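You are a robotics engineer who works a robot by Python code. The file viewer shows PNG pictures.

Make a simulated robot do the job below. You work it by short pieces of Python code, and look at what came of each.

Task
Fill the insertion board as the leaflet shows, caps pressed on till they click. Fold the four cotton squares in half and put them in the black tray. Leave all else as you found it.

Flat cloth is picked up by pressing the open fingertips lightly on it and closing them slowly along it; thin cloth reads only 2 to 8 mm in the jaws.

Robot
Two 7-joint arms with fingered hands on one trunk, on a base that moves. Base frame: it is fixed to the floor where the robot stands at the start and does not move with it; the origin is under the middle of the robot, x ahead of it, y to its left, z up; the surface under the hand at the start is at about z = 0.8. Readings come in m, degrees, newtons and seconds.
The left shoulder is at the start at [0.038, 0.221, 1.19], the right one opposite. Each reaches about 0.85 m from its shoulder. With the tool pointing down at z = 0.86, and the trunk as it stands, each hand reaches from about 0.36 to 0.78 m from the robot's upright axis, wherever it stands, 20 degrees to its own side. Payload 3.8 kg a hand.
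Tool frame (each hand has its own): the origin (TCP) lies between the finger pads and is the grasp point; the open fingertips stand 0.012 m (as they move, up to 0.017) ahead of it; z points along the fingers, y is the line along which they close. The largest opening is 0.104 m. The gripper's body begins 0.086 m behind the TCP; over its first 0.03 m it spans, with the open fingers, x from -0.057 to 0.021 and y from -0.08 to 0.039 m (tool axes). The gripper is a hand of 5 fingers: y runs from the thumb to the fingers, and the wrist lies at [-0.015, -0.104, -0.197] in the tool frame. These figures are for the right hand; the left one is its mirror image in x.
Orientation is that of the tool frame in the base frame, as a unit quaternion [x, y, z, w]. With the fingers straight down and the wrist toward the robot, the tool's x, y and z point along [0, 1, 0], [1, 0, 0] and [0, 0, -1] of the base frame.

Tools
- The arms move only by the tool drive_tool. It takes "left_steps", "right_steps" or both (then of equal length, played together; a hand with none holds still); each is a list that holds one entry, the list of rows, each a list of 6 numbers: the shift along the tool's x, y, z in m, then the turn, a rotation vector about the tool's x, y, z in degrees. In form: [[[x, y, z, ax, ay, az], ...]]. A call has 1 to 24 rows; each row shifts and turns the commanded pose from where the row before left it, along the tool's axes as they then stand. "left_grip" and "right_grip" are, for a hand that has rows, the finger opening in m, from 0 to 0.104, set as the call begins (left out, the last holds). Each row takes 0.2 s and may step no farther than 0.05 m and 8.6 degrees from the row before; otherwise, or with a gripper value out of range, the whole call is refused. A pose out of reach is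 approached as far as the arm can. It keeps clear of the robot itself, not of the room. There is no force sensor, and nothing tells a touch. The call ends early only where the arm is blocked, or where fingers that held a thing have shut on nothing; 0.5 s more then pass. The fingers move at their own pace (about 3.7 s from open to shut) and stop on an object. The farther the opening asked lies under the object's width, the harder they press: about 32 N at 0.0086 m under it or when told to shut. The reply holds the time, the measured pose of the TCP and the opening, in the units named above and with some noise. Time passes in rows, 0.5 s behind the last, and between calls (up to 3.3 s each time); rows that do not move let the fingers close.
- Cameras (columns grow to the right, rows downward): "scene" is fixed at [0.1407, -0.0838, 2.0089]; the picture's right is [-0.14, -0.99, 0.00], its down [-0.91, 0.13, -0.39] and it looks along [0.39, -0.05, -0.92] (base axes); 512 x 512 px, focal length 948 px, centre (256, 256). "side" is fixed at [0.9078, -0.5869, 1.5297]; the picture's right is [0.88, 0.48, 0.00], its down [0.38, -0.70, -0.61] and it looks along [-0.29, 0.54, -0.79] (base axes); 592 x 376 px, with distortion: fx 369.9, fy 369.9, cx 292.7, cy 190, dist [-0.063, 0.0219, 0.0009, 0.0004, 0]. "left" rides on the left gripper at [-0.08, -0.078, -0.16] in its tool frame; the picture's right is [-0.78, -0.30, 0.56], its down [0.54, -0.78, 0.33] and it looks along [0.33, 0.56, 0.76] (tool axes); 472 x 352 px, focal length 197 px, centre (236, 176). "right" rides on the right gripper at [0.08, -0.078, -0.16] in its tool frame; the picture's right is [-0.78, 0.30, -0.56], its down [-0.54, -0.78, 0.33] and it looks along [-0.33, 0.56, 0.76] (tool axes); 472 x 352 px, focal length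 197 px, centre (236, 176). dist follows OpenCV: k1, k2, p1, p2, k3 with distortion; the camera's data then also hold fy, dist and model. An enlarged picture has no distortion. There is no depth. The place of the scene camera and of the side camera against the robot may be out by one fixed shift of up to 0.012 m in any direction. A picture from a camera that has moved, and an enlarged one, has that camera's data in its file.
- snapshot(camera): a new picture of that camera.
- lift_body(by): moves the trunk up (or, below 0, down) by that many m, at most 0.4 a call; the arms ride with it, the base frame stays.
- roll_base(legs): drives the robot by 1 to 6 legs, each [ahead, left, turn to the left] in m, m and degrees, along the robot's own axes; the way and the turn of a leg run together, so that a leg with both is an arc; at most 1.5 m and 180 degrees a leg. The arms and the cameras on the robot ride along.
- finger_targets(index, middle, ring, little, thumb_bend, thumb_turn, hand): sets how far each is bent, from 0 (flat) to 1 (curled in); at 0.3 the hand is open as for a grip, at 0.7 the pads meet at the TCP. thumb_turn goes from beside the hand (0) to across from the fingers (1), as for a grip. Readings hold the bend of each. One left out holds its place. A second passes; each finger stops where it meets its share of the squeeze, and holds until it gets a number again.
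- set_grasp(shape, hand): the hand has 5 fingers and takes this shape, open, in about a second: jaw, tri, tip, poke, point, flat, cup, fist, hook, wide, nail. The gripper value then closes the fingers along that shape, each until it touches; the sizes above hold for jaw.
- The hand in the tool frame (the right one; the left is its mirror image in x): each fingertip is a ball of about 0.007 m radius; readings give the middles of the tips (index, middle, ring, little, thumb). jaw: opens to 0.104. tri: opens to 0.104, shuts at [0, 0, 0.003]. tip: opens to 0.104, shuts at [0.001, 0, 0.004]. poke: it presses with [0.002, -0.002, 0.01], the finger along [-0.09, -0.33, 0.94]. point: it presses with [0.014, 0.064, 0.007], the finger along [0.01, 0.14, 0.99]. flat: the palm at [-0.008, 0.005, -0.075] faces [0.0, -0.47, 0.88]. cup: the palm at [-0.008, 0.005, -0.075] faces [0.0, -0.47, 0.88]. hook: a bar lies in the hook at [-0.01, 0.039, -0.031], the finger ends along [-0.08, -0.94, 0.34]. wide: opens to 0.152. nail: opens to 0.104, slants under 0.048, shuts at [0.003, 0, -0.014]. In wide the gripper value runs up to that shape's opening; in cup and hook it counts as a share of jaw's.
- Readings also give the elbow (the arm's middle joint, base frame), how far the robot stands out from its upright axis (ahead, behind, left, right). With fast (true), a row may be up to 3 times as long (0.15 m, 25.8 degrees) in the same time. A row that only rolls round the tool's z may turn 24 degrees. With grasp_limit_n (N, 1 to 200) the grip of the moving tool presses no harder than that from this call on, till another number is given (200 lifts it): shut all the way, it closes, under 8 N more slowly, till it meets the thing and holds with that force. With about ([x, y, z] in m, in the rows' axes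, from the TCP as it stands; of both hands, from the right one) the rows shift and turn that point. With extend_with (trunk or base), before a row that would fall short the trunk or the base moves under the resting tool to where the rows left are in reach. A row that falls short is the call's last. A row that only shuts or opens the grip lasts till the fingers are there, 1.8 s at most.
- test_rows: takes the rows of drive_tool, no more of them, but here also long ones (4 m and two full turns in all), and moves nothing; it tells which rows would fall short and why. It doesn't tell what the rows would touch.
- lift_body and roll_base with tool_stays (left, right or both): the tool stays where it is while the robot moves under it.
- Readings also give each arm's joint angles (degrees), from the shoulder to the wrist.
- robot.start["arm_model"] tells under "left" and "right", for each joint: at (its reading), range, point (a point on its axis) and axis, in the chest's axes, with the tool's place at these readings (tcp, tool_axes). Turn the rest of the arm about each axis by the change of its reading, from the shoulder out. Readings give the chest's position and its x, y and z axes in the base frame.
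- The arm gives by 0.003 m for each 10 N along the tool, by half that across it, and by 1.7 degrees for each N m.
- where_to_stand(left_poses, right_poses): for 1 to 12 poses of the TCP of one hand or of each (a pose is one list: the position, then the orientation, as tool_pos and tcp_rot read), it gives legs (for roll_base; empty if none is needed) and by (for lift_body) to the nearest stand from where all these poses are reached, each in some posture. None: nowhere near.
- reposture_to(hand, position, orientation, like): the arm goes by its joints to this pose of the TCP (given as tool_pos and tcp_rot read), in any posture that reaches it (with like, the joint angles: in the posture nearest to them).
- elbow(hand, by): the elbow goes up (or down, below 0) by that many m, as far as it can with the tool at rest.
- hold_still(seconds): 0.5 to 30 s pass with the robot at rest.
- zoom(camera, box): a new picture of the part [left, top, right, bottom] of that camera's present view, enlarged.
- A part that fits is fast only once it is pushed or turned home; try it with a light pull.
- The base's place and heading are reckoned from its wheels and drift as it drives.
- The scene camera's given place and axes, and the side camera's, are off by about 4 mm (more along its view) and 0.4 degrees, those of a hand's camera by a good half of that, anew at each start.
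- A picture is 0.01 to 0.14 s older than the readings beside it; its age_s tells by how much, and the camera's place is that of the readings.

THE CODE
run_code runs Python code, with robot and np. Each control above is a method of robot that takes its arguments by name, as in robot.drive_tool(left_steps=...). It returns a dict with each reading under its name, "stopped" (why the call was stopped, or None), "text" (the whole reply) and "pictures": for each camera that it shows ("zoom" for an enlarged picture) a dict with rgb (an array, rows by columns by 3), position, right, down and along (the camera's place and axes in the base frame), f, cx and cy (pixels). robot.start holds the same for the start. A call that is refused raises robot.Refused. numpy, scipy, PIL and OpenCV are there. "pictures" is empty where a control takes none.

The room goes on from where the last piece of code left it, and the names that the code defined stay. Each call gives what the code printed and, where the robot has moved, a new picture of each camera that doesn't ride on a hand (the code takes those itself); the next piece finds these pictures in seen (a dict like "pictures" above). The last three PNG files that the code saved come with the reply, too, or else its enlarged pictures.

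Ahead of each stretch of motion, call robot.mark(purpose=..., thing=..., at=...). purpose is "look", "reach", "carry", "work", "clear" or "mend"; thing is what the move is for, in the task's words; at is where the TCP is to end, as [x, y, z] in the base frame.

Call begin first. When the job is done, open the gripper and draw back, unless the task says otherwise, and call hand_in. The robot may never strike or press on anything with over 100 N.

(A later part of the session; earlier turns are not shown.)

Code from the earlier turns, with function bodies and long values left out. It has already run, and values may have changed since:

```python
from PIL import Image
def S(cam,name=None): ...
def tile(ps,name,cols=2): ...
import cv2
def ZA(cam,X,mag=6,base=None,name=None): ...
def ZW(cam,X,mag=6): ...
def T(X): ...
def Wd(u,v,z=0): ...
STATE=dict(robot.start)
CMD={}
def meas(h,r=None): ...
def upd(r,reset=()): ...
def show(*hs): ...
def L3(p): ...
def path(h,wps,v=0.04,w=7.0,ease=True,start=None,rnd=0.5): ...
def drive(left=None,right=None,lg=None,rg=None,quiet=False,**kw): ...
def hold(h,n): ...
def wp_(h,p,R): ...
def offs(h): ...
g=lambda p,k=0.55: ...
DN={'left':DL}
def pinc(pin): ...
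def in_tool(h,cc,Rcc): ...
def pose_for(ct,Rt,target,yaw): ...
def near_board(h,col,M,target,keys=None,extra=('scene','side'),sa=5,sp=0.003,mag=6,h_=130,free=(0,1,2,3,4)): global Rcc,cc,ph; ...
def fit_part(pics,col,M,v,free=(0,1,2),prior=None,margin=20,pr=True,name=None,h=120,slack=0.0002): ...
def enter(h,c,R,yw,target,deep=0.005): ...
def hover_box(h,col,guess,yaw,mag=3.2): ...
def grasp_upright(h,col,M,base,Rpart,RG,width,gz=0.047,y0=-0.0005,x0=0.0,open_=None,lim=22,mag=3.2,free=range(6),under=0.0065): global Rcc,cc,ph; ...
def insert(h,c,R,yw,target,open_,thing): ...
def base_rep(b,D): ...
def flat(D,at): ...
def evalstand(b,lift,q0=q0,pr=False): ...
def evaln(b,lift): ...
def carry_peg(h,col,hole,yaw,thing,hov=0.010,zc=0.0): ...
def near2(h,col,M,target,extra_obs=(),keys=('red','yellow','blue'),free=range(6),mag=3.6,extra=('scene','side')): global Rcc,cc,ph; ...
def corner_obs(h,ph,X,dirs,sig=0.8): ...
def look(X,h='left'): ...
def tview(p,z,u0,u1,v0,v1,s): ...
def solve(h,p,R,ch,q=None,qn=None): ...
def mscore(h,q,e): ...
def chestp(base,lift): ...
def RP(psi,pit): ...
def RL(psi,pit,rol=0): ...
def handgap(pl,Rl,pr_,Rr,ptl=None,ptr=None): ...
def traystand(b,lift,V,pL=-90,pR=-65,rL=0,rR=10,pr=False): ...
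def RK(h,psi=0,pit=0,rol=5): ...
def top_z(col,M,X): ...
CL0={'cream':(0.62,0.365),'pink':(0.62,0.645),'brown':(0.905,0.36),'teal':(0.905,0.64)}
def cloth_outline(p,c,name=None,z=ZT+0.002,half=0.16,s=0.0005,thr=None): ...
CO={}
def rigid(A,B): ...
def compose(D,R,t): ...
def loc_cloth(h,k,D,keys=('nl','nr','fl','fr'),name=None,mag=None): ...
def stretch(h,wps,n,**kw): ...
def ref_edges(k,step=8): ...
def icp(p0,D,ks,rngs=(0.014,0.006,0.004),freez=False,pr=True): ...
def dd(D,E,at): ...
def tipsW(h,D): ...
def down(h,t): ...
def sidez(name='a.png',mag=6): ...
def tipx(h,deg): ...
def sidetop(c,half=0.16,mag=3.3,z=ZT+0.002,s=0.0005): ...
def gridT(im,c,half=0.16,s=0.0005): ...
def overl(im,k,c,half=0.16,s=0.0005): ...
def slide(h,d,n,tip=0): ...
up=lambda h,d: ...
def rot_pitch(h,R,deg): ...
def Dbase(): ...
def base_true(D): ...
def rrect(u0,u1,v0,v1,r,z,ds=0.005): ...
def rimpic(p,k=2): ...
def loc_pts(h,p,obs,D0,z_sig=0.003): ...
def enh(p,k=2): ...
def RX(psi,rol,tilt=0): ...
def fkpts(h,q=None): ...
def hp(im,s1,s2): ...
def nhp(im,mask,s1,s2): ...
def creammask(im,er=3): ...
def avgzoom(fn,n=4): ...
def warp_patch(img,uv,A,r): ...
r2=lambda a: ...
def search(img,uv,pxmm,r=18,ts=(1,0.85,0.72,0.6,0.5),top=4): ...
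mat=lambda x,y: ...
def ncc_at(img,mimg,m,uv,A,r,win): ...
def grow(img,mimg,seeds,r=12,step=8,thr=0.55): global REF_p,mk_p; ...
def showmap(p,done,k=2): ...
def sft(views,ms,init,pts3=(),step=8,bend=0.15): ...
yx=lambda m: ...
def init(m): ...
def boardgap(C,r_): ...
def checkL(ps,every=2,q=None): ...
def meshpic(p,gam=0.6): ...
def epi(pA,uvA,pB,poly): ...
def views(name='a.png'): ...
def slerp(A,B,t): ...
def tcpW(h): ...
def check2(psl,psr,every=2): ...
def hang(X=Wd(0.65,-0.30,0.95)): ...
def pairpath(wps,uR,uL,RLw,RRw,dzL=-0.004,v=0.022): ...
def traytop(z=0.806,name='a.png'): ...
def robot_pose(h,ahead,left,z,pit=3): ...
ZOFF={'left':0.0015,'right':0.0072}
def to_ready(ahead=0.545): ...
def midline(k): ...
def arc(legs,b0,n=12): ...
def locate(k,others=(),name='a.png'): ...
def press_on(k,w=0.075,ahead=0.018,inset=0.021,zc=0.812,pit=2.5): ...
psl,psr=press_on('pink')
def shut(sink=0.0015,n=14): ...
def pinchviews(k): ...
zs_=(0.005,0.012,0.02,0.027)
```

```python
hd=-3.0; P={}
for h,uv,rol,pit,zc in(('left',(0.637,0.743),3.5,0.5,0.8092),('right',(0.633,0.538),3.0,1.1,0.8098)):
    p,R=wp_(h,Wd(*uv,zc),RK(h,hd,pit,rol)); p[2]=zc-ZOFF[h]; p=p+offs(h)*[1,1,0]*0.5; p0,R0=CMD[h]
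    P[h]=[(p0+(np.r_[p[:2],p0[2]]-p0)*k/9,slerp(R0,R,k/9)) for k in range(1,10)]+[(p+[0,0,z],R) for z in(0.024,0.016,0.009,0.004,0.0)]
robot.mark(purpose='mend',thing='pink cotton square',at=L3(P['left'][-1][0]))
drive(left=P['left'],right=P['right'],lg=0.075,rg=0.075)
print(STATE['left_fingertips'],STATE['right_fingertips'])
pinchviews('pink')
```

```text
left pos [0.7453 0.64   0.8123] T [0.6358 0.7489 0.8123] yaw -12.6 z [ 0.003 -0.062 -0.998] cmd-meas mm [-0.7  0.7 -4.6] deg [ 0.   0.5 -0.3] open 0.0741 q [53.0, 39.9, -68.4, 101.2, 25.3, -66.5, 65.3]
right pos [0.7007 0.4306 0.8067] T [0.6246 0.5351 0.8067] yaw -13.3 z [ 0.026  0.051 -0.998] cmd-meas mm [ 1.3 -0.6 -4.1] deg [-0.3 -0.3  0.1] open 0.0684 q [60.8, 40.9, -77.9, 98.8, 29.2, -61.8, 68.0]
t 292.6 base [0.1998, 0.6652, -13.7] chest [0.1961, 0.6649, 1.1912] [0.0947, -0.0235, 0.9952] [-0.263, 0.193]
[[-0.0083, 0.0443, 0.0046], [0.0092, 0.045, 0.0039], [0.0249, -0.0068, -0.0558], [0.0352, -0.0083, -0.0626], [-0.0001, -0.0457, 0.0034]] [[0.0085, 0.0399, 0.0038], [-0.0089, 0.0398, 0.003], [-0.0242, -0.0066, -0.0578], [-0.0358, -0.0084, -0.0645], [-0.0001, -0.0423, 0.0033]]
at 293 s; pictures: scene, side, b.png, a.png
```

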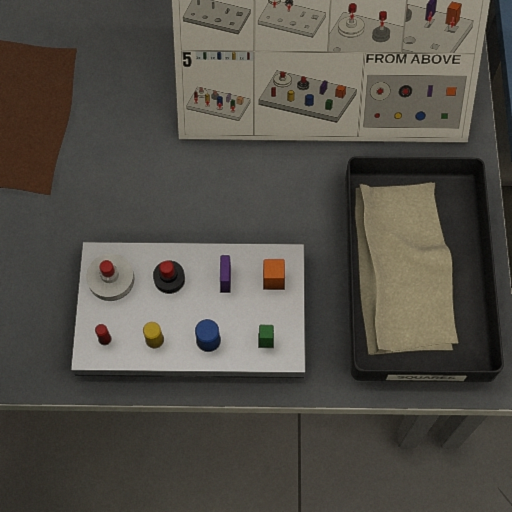

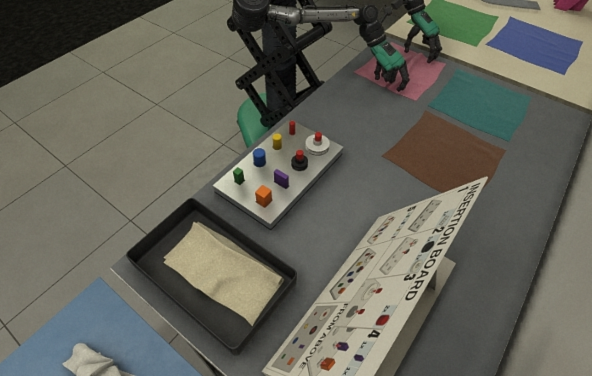

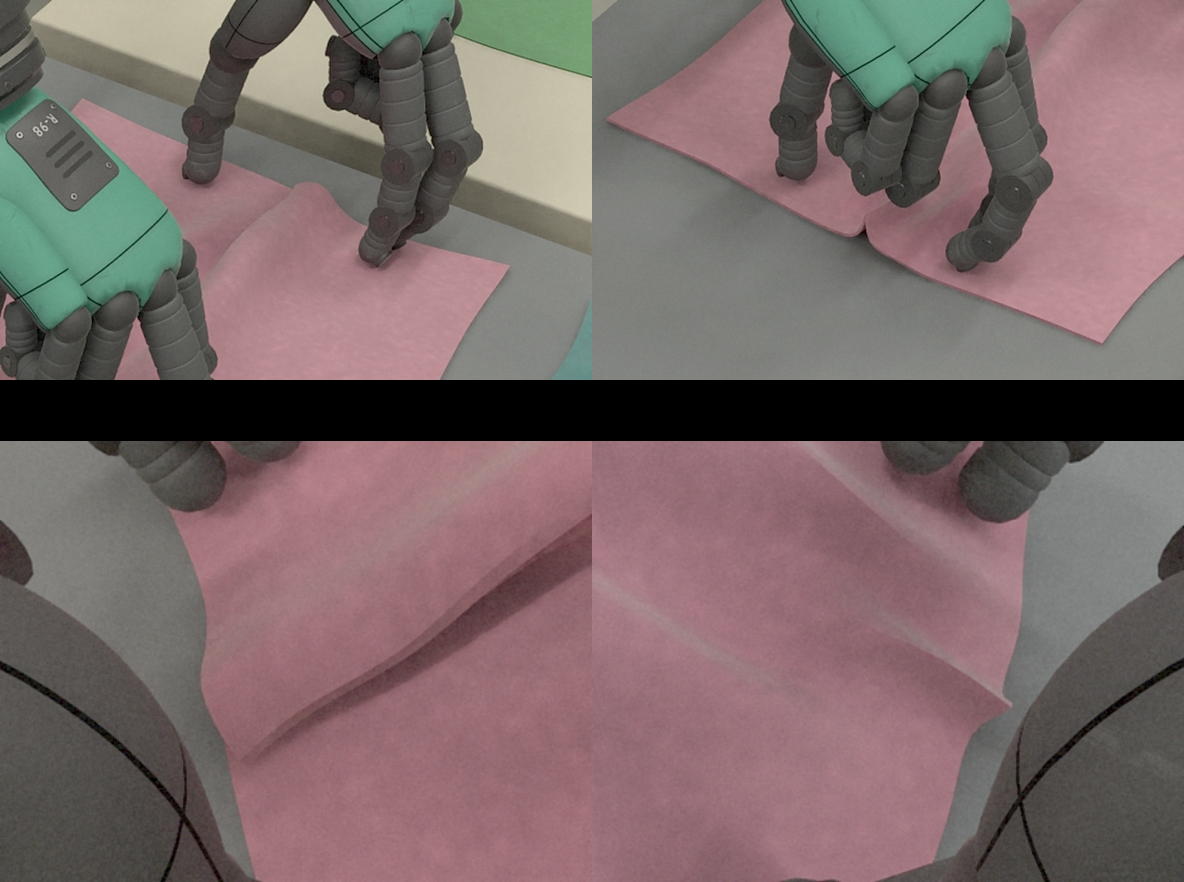

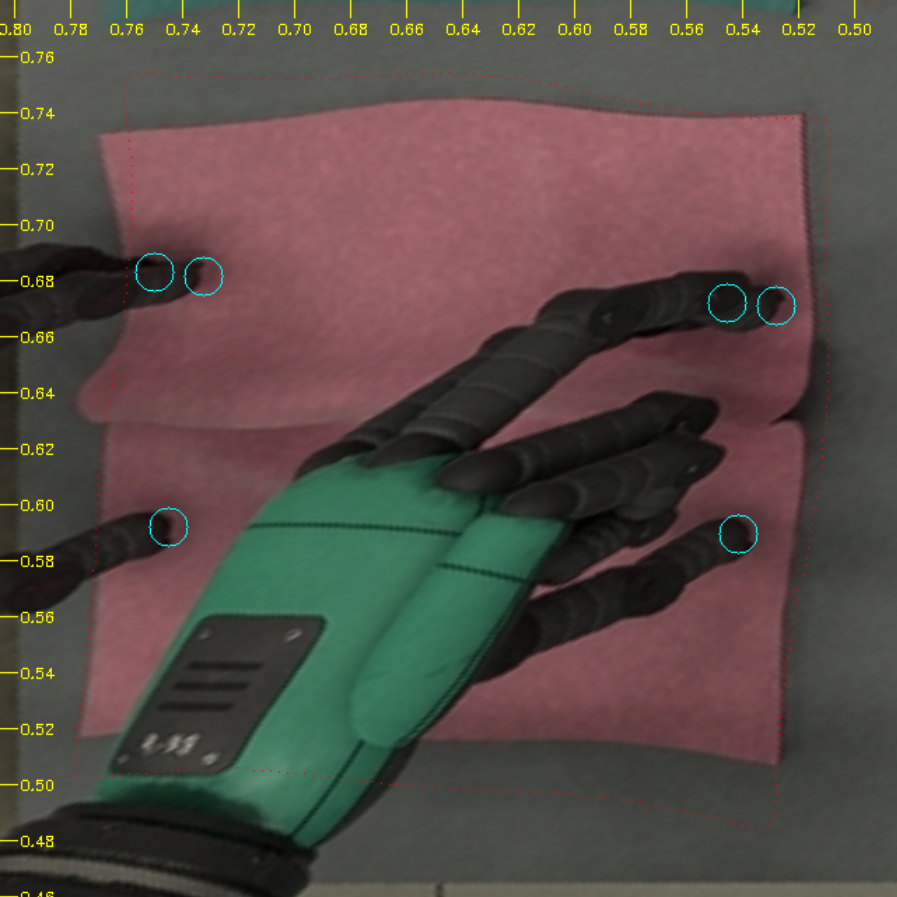

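```python
import inspect
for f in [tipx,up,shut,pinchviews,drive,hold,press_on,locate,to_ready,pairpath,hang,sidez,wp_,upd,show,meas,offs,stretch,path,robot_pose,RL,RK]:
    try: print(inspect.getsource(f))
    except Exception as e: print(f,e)
```

```text
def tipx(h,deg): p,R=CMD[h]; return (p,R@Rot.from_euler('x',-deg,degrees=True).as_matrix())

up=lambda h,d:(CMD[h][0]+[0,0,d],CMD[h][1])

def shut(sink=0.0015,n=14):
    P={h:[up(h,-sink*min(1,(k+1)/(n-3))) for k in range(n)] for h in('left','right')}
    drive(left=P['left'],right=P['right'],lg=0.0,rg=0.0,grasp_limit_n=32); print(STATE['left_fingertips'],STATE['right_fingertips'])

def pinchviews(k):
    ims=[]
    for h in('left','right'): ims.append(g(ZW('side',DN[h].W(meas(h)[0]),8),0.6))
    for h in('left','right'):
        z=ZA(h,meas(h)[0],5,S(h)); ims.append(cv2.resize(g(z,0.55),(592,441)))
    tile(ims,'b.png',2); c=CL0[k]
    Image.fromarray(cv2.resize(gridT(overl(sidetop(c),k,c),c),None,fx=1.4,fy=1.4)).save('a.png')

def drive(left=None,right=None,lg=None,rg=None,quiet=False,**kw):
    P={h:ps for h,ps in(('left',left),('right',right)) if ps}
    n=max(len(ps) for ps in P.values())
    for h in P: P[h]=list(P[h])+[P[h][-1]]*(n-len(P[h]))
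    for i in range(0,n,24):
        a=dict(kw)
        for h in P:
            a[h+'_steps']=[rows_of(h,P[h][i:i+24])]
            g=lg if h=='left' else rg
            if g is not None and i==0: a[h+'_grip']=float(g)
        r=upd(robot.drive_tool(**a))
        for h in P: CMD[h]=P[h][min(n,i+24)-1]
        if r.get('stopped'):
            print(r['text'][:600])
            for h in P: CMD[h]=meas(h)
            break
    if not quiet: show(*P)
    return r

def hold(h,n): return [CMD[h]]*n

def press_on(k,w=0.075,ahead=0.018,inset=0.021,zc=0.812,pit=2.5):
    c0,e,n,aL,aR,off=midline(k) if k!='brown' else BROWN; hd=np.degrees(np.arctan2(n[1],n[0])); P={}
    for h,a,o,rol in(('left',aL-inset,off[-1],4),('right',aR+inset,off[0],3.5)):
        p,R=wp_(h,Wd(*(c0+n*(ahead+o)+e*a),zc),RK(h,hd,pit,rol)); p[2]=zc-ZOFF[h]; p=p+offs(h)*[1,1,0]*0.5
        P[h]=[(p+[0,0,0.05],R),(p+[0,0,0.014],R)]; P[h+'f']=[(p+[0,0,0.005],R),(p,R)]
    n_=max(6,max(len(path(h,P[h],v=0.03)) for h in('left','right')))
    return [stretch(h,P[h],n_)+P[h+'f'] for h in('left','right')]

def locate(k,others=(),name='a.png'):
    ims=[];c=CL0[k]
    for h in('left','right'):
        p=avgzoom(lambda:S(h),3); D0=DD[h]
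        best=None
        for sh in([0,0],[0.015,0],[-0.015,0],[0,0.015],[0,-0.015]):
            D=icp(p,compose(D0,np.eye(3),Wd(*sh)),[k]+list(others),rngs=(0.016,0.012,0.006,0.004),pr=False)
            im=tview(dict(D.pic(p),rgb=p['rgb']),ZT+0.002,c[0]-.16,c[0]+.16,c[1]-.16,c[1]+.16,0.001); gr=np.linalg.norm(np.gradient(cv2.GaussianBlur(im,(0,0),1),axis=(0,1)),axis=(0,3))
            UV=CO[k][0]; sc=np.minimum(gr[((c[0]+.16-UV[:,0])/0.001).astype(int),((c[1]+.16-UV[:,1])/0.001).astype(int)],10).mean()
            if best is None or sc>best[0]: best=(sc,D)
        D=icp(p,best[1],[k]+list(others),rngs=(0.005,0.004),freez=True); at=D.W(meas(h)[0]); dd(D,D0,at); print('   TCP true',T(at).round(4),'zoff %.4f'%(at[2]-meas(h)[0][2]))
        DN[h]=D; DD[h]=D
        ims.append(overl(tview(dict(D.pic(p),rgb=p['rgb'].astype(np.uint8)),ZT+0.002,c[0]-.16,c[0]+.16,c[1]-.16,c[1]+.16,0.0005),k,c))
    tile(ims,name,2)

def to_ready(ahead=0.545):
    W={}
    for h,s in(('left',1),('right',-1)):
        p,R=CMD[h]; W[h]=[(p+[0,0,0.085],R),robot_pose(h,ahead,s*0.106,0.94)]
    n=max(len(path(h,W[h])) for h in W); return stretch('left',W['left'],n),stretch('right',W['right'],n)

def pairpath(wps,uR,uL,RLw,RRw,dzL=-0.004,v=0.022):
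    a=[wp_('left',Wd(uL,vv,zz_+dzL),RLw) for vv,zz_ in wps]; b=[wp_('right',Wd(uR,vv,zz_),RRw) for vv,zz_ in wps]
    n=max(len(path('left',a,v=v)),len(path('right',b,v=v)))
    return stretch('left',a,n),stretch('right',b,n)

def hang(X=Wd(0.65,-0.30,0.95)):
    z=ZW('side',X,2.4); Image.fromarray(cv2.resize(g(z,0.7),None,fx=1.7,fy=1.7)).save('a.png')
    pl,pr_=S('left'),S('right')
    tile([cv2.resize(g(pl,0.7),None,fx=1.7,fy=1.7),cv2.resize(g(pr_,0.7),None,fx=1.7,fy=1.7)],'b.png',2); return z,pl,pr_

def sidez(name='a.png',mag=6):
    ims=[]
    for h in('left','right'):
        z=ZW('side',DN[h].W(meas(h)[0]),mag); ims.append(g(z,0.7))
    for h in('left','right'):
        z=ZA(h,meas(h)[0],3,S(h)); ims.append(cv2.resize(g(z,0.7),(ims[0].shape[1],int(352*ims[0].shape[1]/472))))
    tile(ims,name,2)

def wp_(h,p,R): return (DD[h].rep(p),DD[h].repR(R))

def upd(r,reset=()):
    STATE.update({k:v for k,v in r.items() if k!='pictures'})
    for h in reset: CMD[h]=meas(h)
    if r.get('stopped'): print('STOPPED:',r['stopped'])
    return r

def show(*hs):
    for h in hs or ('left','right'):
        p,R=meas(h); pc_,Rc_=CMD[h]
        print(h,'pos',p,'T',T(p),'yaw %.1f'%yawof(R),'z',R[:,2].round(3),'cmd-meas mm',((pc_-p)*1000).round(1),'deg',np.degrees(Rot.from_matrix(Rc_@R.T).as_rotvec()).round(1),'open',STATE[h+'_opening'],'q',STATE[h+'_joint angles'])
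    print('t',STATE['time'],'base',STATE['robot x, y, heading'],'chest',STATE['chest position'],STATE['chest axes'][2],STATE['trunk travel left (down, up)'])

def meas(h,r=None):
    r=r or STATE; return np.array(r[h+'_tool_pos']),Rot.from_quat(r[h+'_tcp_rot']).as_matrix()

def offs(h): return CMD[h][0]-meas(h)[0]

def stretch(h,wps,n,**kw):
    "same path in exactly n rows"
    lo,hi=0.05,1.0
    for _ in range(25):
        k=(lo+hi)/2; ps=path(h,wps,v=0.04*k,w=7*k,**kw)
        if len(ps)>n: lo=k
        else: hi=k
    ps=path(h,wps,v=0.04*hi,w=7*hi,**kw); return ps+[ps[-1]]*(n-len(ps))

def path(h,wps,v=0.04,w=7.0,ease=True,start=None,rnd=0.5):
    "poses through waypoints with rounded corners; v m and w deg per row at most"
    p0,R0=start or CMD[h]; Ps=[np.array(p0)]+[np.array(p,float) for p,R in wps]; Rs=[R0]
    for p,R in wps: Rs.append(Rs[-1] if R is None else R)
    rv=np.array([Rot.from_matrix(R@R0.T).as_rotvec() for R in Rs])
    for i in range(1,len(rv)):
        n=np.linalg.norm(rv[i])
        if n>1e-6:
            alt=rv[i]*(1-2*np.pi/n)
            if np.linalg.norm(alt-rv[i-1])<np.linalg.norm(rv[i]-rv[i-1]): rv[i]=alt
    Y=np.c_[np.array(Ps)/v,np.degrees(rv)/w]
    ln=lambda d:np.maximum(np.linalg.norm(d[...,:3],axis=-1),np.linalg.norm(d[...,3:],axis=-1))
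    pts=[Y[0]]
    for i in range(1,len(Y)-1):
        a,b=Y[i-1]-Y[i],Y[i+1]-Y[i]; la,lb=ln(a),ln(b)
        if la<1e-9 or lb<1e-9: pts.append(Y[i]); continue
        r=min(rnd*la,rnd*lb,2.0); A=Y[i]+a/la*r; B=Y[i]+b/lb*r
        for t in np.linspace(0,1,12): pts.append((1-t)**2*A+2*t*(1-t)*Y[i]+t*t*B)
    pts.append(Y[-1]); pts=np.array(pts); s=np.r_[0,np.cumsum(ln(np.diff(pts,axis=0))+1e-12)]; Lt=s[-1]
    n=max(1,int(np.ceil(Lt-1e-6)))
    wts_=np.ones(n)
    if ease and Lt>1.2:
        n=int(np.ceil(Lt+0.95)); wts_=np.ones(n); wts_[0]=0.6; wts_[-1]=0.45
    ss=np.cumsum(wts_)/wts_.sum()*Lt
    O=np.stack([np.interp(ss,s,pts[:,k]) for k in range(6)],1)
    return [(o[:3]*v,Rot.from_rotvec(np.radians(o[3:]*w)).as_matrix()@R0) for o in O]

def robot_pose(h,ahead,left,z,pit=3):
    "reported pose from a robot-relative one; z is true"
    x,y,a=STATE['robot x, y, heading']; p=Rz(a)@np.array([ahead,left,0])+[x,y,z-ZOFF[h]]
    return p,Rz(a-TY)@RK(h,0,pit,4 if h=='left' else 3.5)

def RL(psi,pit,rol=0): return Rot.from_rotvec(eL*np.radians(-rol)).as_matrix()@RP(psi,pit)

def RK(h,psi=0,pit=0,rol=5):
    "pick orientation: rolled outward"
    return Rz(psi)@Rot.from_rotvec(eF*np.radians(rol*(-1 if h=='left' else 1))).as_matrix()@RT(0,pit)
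at 293 s; pictures: none, as the robot has not moved
```

```python
pinchviews('pink'); show()
print(STATE['left_fingertips'],STATE['right_fingertips'])
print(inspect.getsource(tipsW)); print(tipsW('left'),tipsW('right'))
```

```text
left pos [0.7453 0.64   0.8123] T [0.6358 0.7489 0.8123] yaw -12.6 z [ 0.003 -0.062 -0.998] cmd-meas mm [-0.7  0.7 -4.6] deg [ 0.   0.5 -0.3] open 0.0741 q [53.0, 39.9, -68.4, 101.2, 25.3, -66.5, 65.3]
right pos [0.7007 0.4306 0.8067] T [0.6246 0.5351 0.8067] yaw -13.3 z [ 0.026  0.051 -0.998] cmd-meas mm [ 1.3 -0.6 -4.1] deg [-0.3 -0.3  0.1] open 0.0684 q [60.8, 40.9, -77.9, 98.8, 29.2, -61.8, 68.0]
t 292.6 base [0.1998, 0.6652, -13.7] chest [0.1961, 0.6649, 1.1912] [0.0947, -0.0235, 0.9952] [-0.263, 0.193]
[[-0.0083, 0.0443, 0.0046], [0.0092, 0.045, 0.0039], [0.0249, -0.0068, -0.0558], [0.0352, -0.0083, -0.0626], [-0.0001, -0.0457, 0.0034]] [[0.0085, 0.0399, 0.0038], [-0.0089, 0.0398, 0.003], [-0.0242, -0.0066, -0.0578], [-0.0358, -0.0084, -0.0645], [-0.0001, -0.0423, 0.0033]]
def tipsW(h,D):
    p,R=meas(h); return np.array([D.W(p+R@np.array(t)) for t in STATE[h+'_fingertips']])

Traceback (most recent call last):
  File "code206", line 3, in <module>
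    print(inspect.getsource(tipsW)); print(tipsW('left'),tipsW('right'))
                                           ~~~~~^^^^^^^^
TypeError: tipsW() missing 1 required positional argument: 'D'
at 293 s; pictures: b.png, a.png
```

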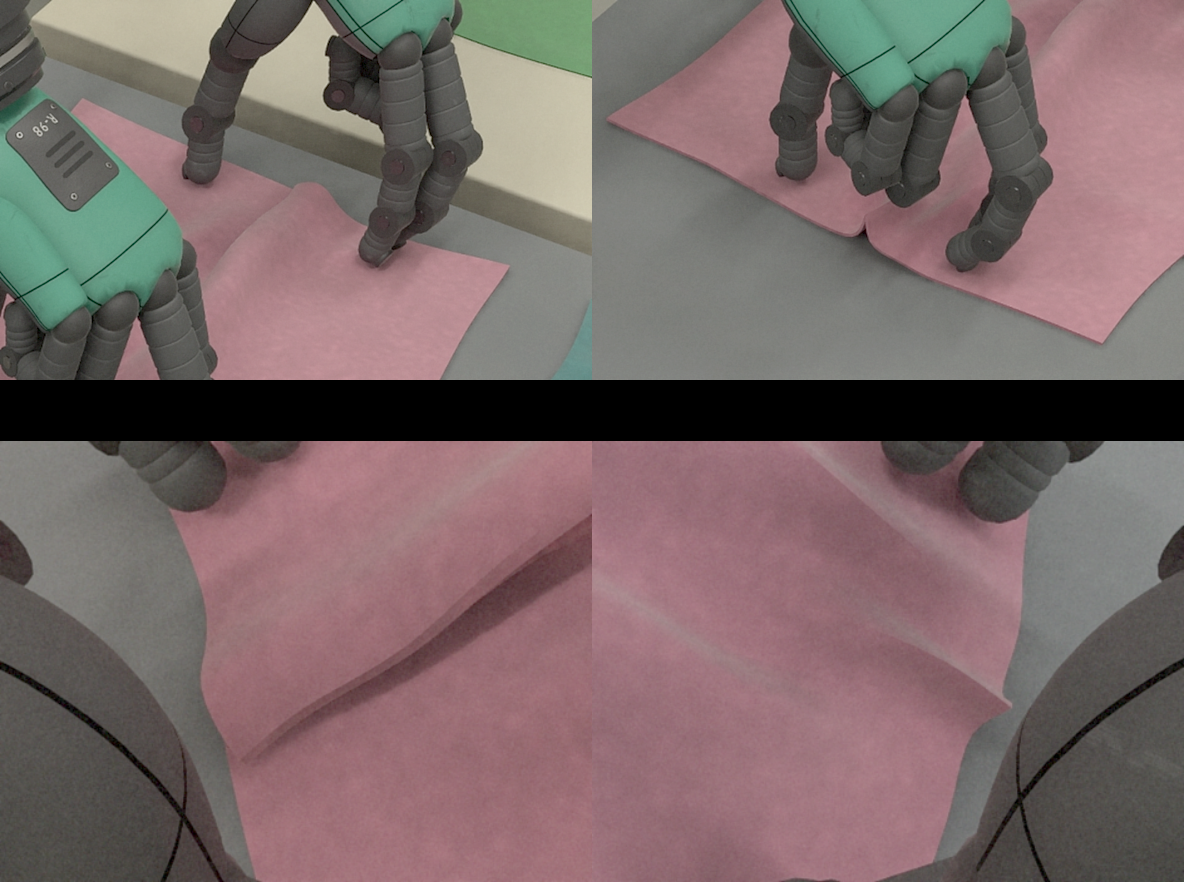

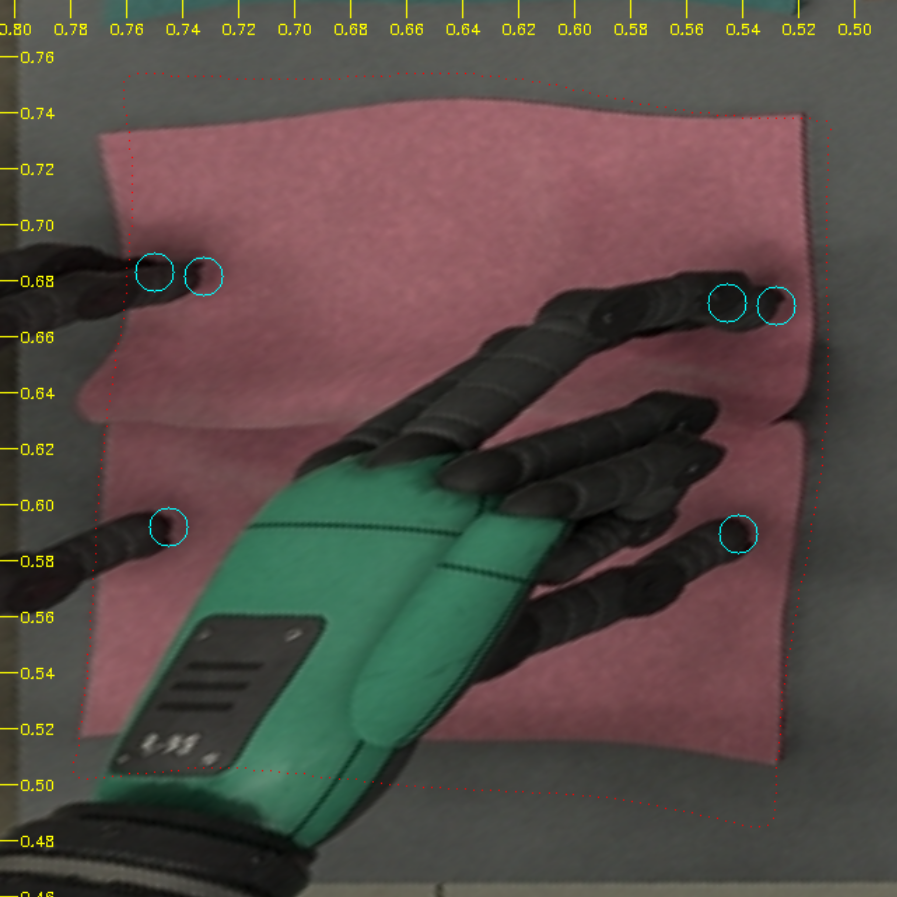

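```python
robot.mark(purpose='work',thing='pink cotton square',at=meas('left')[0].round(3).tolist())
P={h:hold(h,6) for h in('left','right')}
drive(left=P['left'],right=P['right'],lg=0.034,rg=0.034,grasp_limit_n=20)
print(STATE['left_fingertips'],STATE['right_fingertips'])
pinchviews('pink')
```

```text
left pos [0.7466 0.6397 0.8113] T [0.6371 0.7488 0.8113] yaw -12.6 z [ 0.003 -0.062 -0.998] cmd-meas mm [-2.   1.  -3.6] deg [ 0.   0.5 -0.3] open 0.0189 q [53.0, 39.9, -68.4, 101.2, 25.4, -66.5, 65.2]
right pos [0.7029 0.4293 0.8057] T [0.6269 0.5341 0.8057] yaw -13.5 z [ 0.037  0.047 -0.998] cmd-meas mm [-0.9  0.7 -3.1] deg [-0.   0.3  0.2] open 0.0156 q [60.6, 41.0, -77.9, 98.9, 28.2, -61.7, 68.5]
t 295.1 base [0.1999, 0.6652, -13.7] chest [0.198, 0.6647, 1.1913] [0.0961, -0.0237, 0.9951] [-0.263, 0.193]
[[-0.0091, 0.0106, 0.0031], [0.0097, 0.0162, 0.0039], [0.0244, -0.0058, -0.0604], [0.0364, -0.0082, -0.0669], [-0.002, -0.0144, 0.001]] [[0.009, 0.014, 0.0036], [-0.0082, 0.0123, 0.0032], [-0.025, -0.0067, -0.0565], [-0.0367, -0.0082, -0.0629], [0.0012, -0.0099, 0.0018]]
at 295 s; pictures: scene, side, b.png, a.png
```

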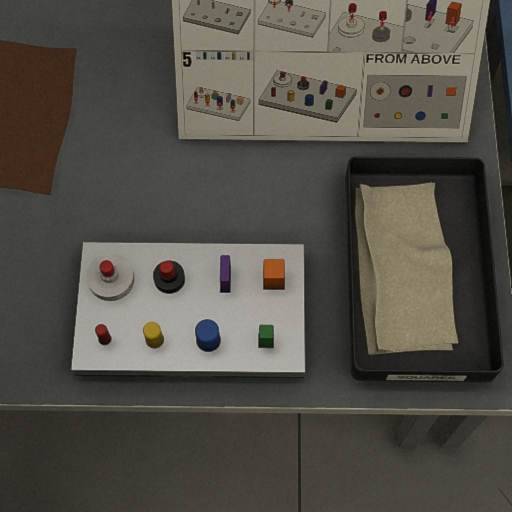

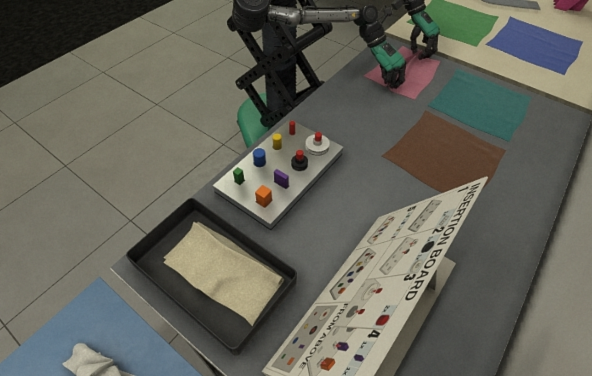

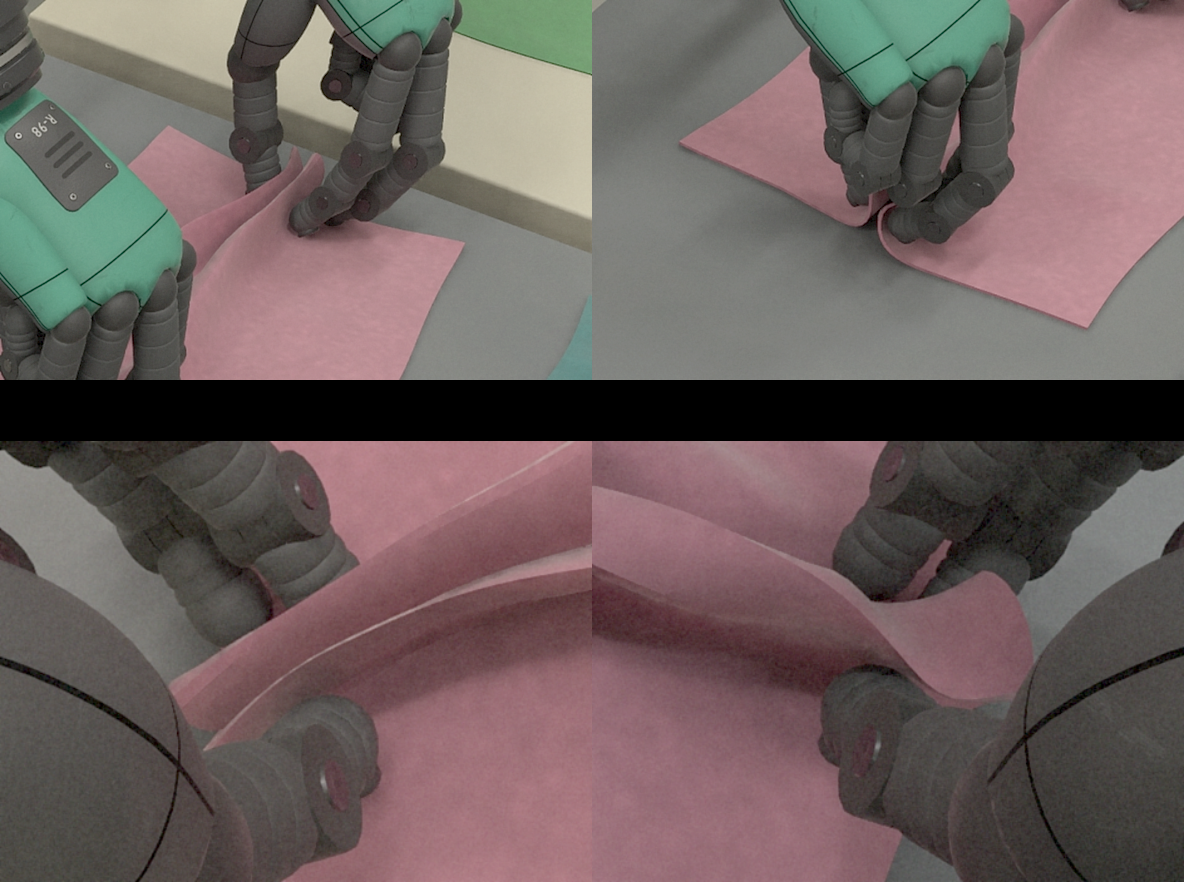

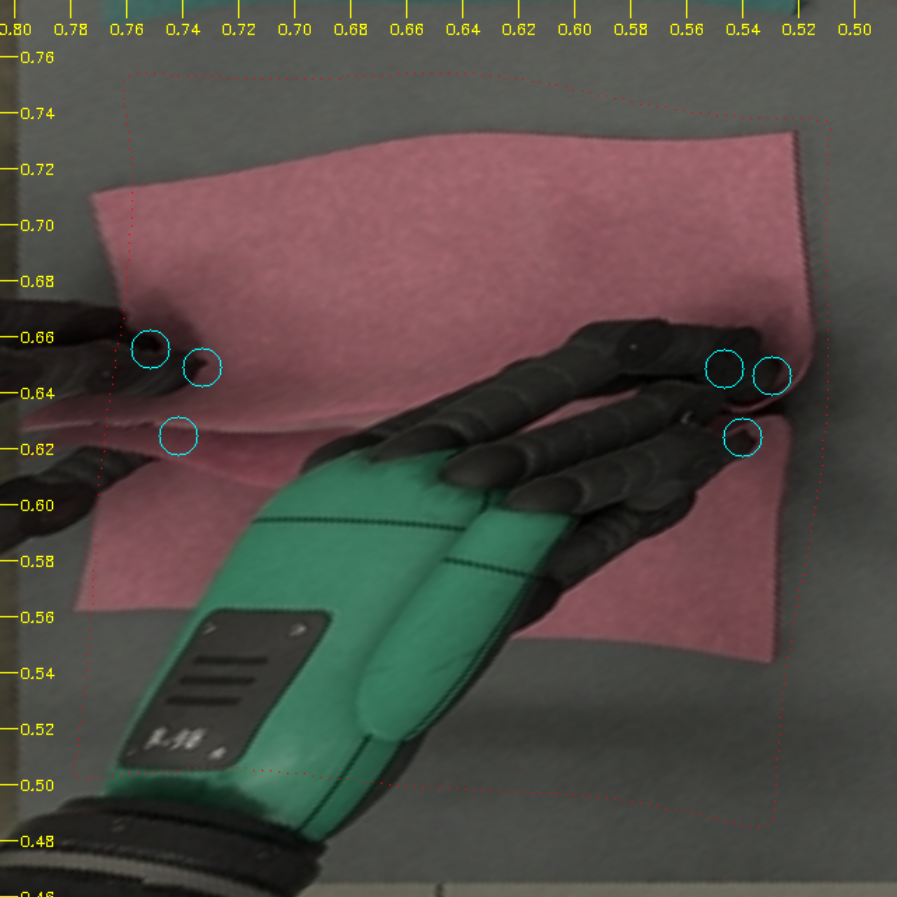

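```python
P={}
for h in('left','right'):
    p,R=CMD[h]; p2,R2=tipx(h,2.5)
    P[h]=[(p+[0,0,0.001*min(1,(k+1)/4)],slerp(R,R2,min(1,(k+1)/4))) for k in range(7)]
drive(left=P['left'],right=P['right'],lg=0.0,rg=0.0,grasp_limit_n=32)
print(STATE['left_fingertips'],STATE['right_fingertips'])
pinchviews('pink')
```

```text
left pos [0.7447 0.6392 0.8119] T [0.6353 0.748  0.8119] yaw -12.7 z [ 0.039 -0.071 -0.997] cmd-meas mm [-0.1  1.5 -3.2] deg [ 0.   0.1 -0. ] open 0.0027 q [52.0, 40.5, -68.6, 102.6, 22.2, -65.6, 67.0]
right pos [0.702  0.4302 0.8063] T [0.6259 0.5349 0.8063] yaw -13.3 z [ 0.076  0.04  -0.996] cmd-meas mm [-0.  -0.2 -2.7] deg [-0.2  0.2 -0.2] open 0.0024 q [59.6, 41.6, -78.1, 100.3, 24.7, -60.8, 70.4]
t 297.0 base [0.1999, 0.6653, -13.7] chest [0.1973, 0.6651, 1.1912] [0.0955, -0.0233, 0.9952] [-0.263, 0.193]
[[-0.0097, 0.0085, 0.0044], [0.0087, 0.004, 0.0016], [0.0252, -0.0036, -0.0653], [0.037, -0.005, -0.0715], [-0.0031, -0.0053, -0.0002]] [[0.0088, 0.0105, 0.0039], [-0.0084, 0.0068, 0.0028], [-0.0249, -0.0054, -0.0648], [-0.0368, -0.0061, -0.0702], [0.0006, -0.0047, 0.0011]]
at 297 s; pictures: scene, side, b.png, a.png
```

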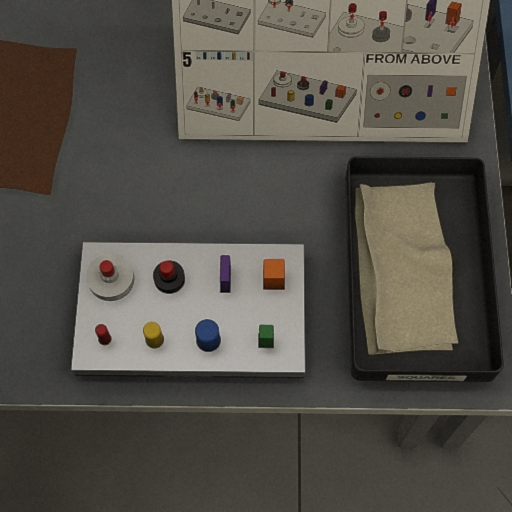

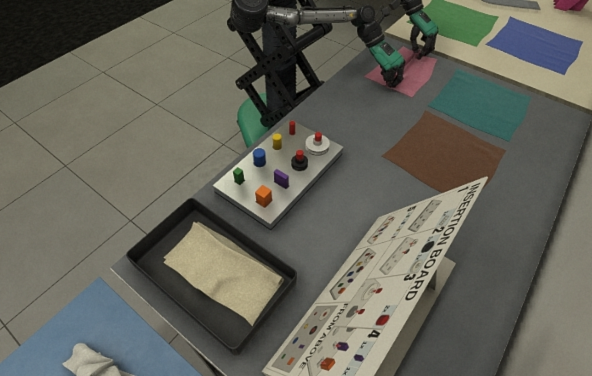

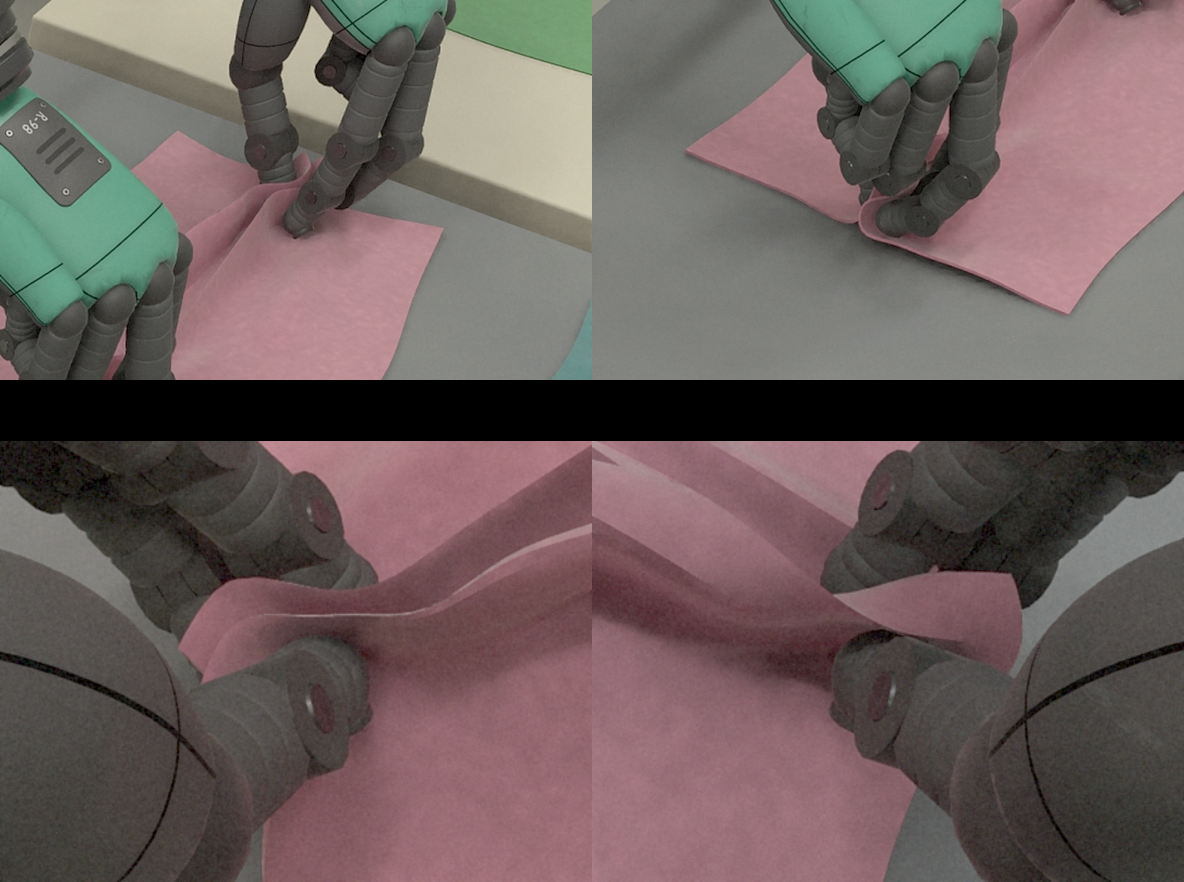

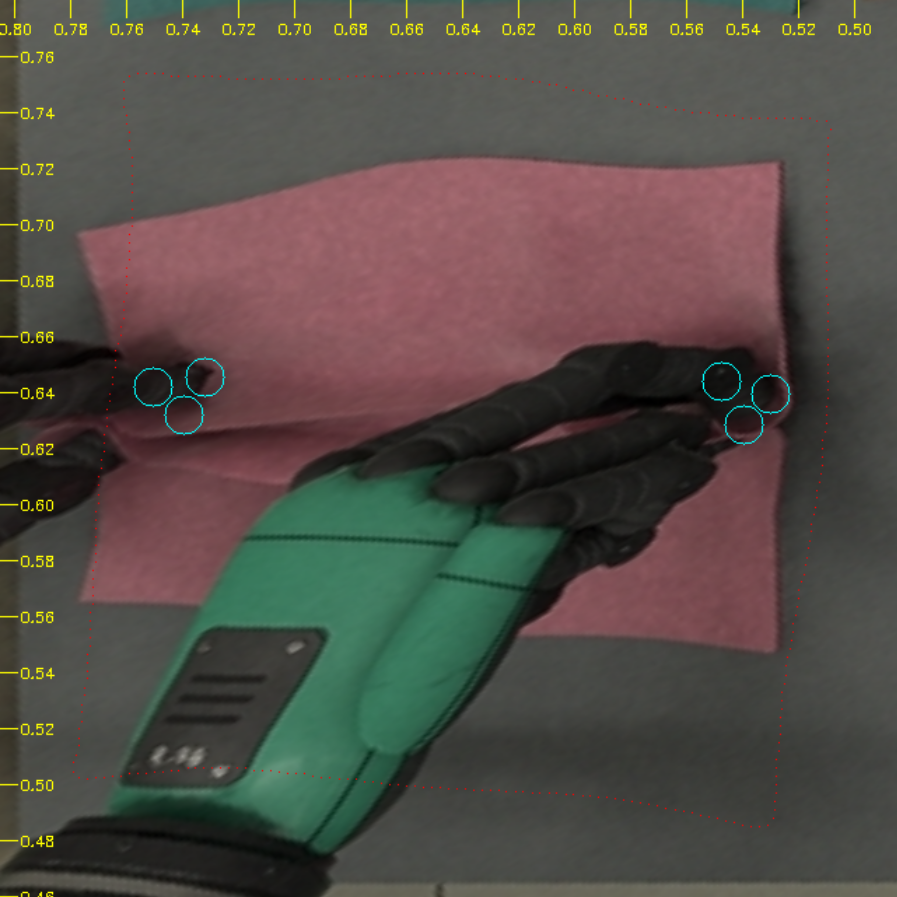

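```python
z1=ZW('scene',Wd(0.66,-0.25,0.81),3.5); z2=ZW('side',Wd(0.66,-0.25,0.81),3.6); z3=ZW('side',Wd(0.636,0.68,0.81),6)
tile([cv2.resize(g(z1,0.8),(800,800)),cv2.resize(g(z2,0.8),(1000,635))],'a.png',2)
Image.fromarray(cv2.resize(g(z3,0.7),None,fx=2,fy=2)).save('b.png')
pl=S('left'); Image.fromarray(cv2.resize(g(ZA('left',DN['left'].rep(Wd(0.636,0.68,0.81)),2,pl),0.6),None,fx=2,fy=2)).save('c.png')
```

```text
at 297 s; pictures: a.png, b.png, c.png
```

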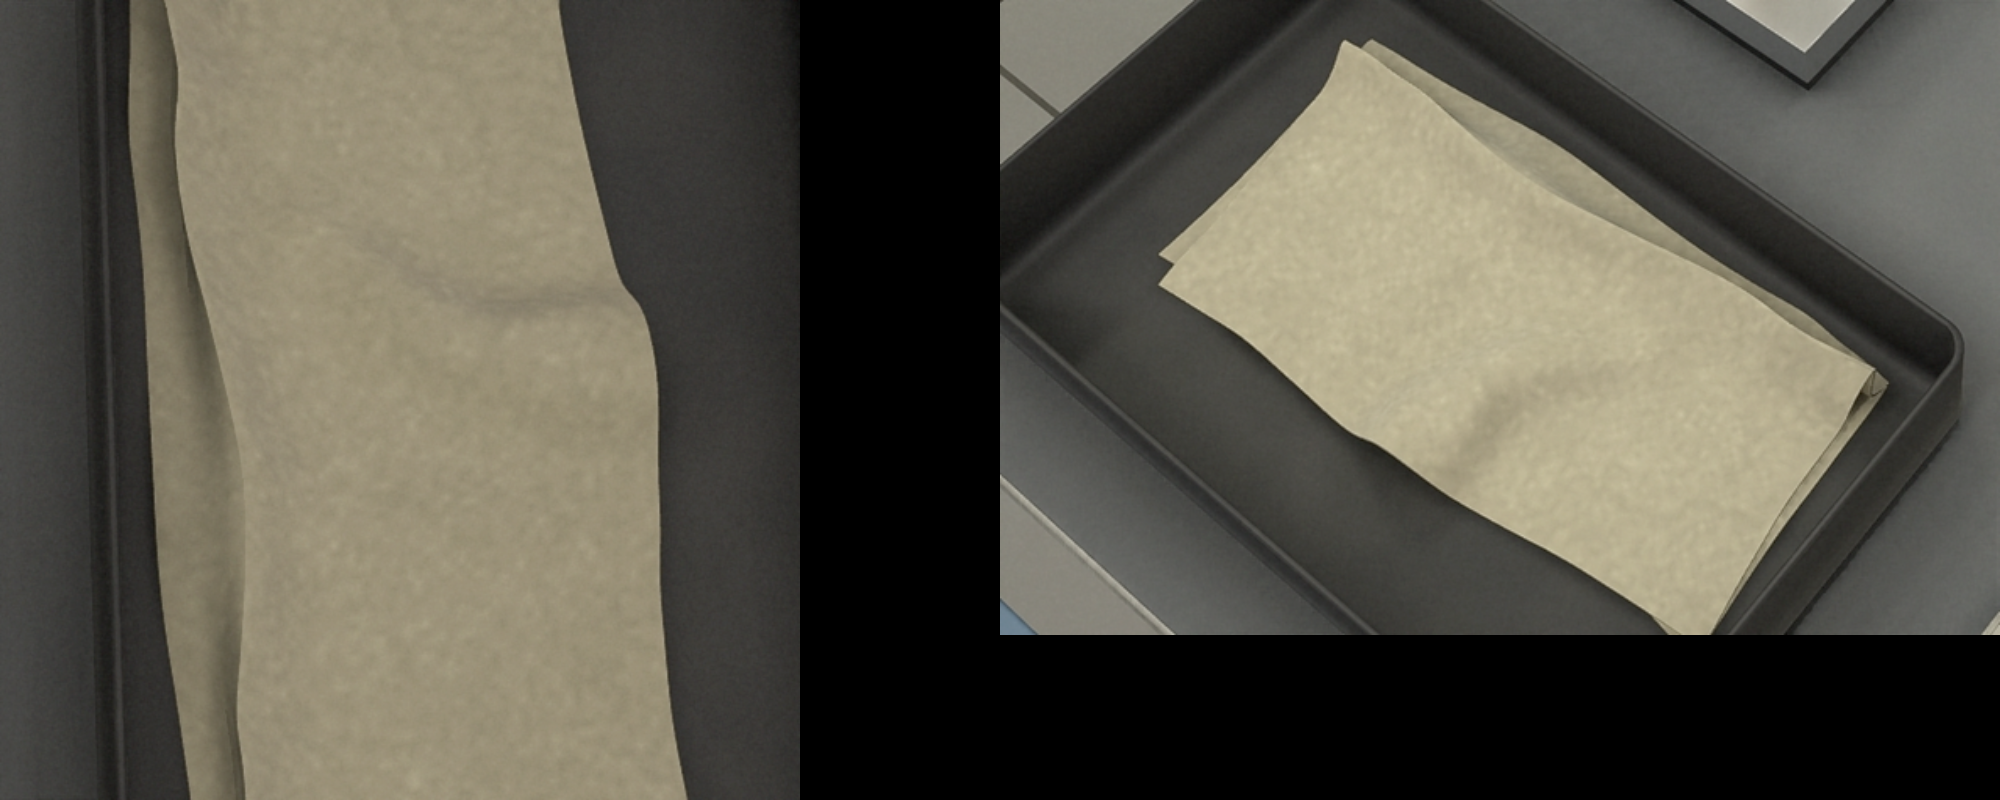

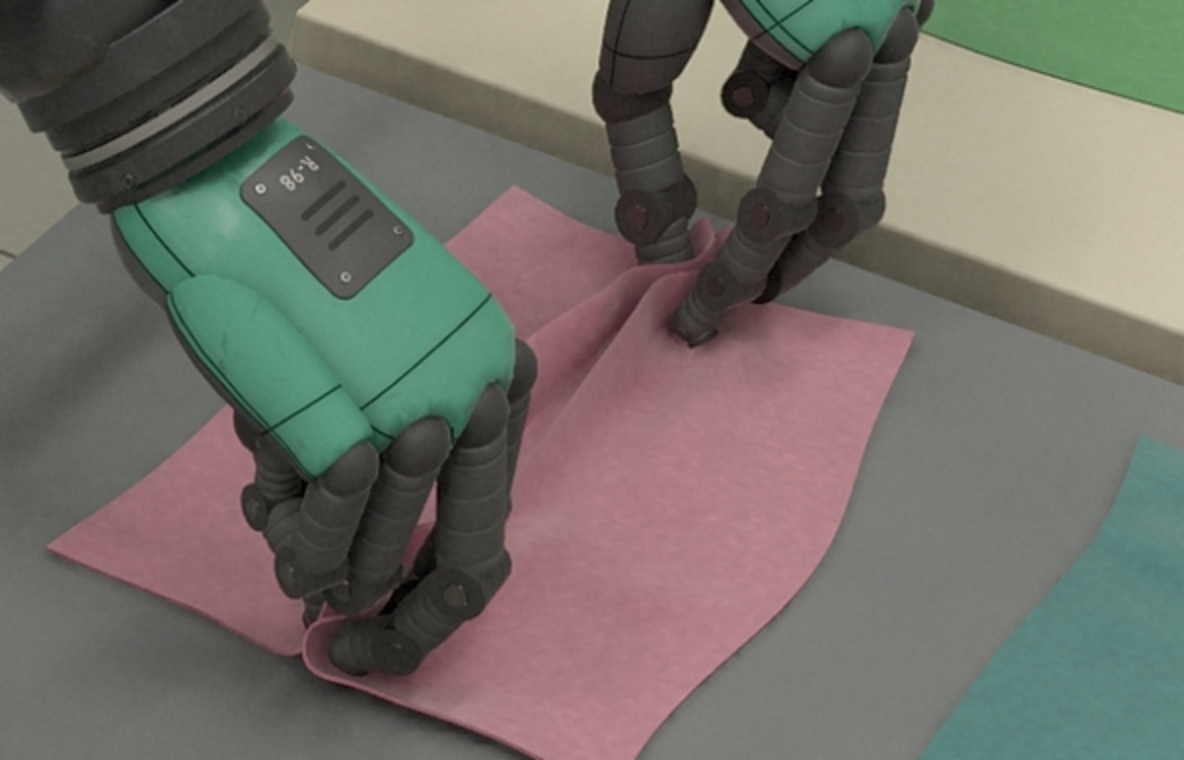

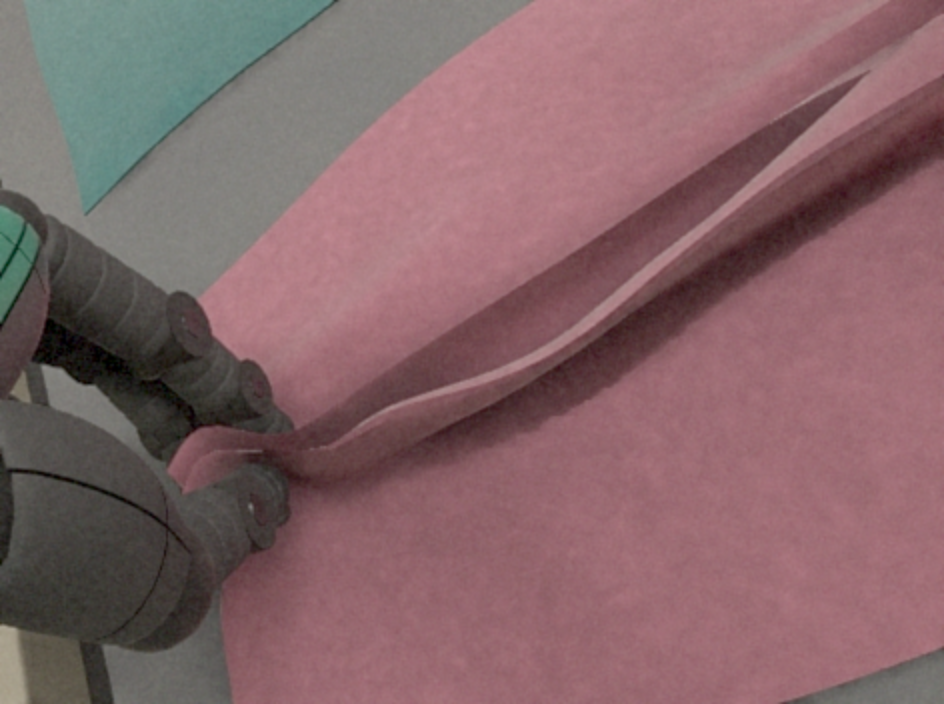

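```python
p=ZW('scene',Wd(0.655,-0.268,0.82),2.0)
im=tview(p,0.809,0.47,0.84,-0.39,-0.145,0.0005).astype(np.float32)
m=(im[...,0]>75)&(im[...,0]-im[...,2]>15)
m=cv2.morphologyEx(m.astype(np.uint8),cv2.MORPH_OPEN,np.ones((5,5),np.uint8))
n,lab,st,_=cv2.connectedComponentsWithStats(m); k=1+np.argmax(st[1:,4]); m=lab==k
print('area',m.sum()*0.0005**2, [ (round(0.84-r*0.0005,3), round(m[r].sum()*0.0005,3)) for r in range(100,620,40)])
for k in CO:
    UV=CO[k][0]; 
    hull=cv2.convexHull((UV*1e4).astype(np.int32)); print(k,'hull area',cv2.contourArea(hull)/1e8, cv2.minAreaRect(hull))
traytop()
```

```text
area 0.02888975 [(0.79, np.float64(0.0)), (0.77, np.float64(0.103)), (0.75, np.float64(0.108)), (0.73, np.float64(0.112)), (0.71, np.float64(0.114)), (0.69, np.float64(0.12)), (0.67, np.float64(0.124)), (0.65, np.float64(0.127)), (0.63, np.float64(0.126)), (0.61, np.float64(0.124)), (0.59, np.float64(0.12)), (0.57, np.float64(0.118)), (0.55, np.float64(0.117))]
cream hull area 0.06591425 ((6231.37451171875, 3603.29443359375), (2627.892822265625, 2589.323486328125), 0.34865155816078186)
pink hull area 0.0656411 ((6230.1005859375, 6402.96484375), (2591.355224609375, 2609.245361328125), 85.88929748535156)
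brown hull area 0.061367775 ((9032.75, 3602.830078125), (2559.5888671875, 2602.735107421875), 86.39466094970703)
teal hull area 0.0642114 ((9032.001953125, 6398.54248046875), (2588.941650390625, 2559.349609375), 0.5822541117668152)
at 297 s; pictures: a.png
```

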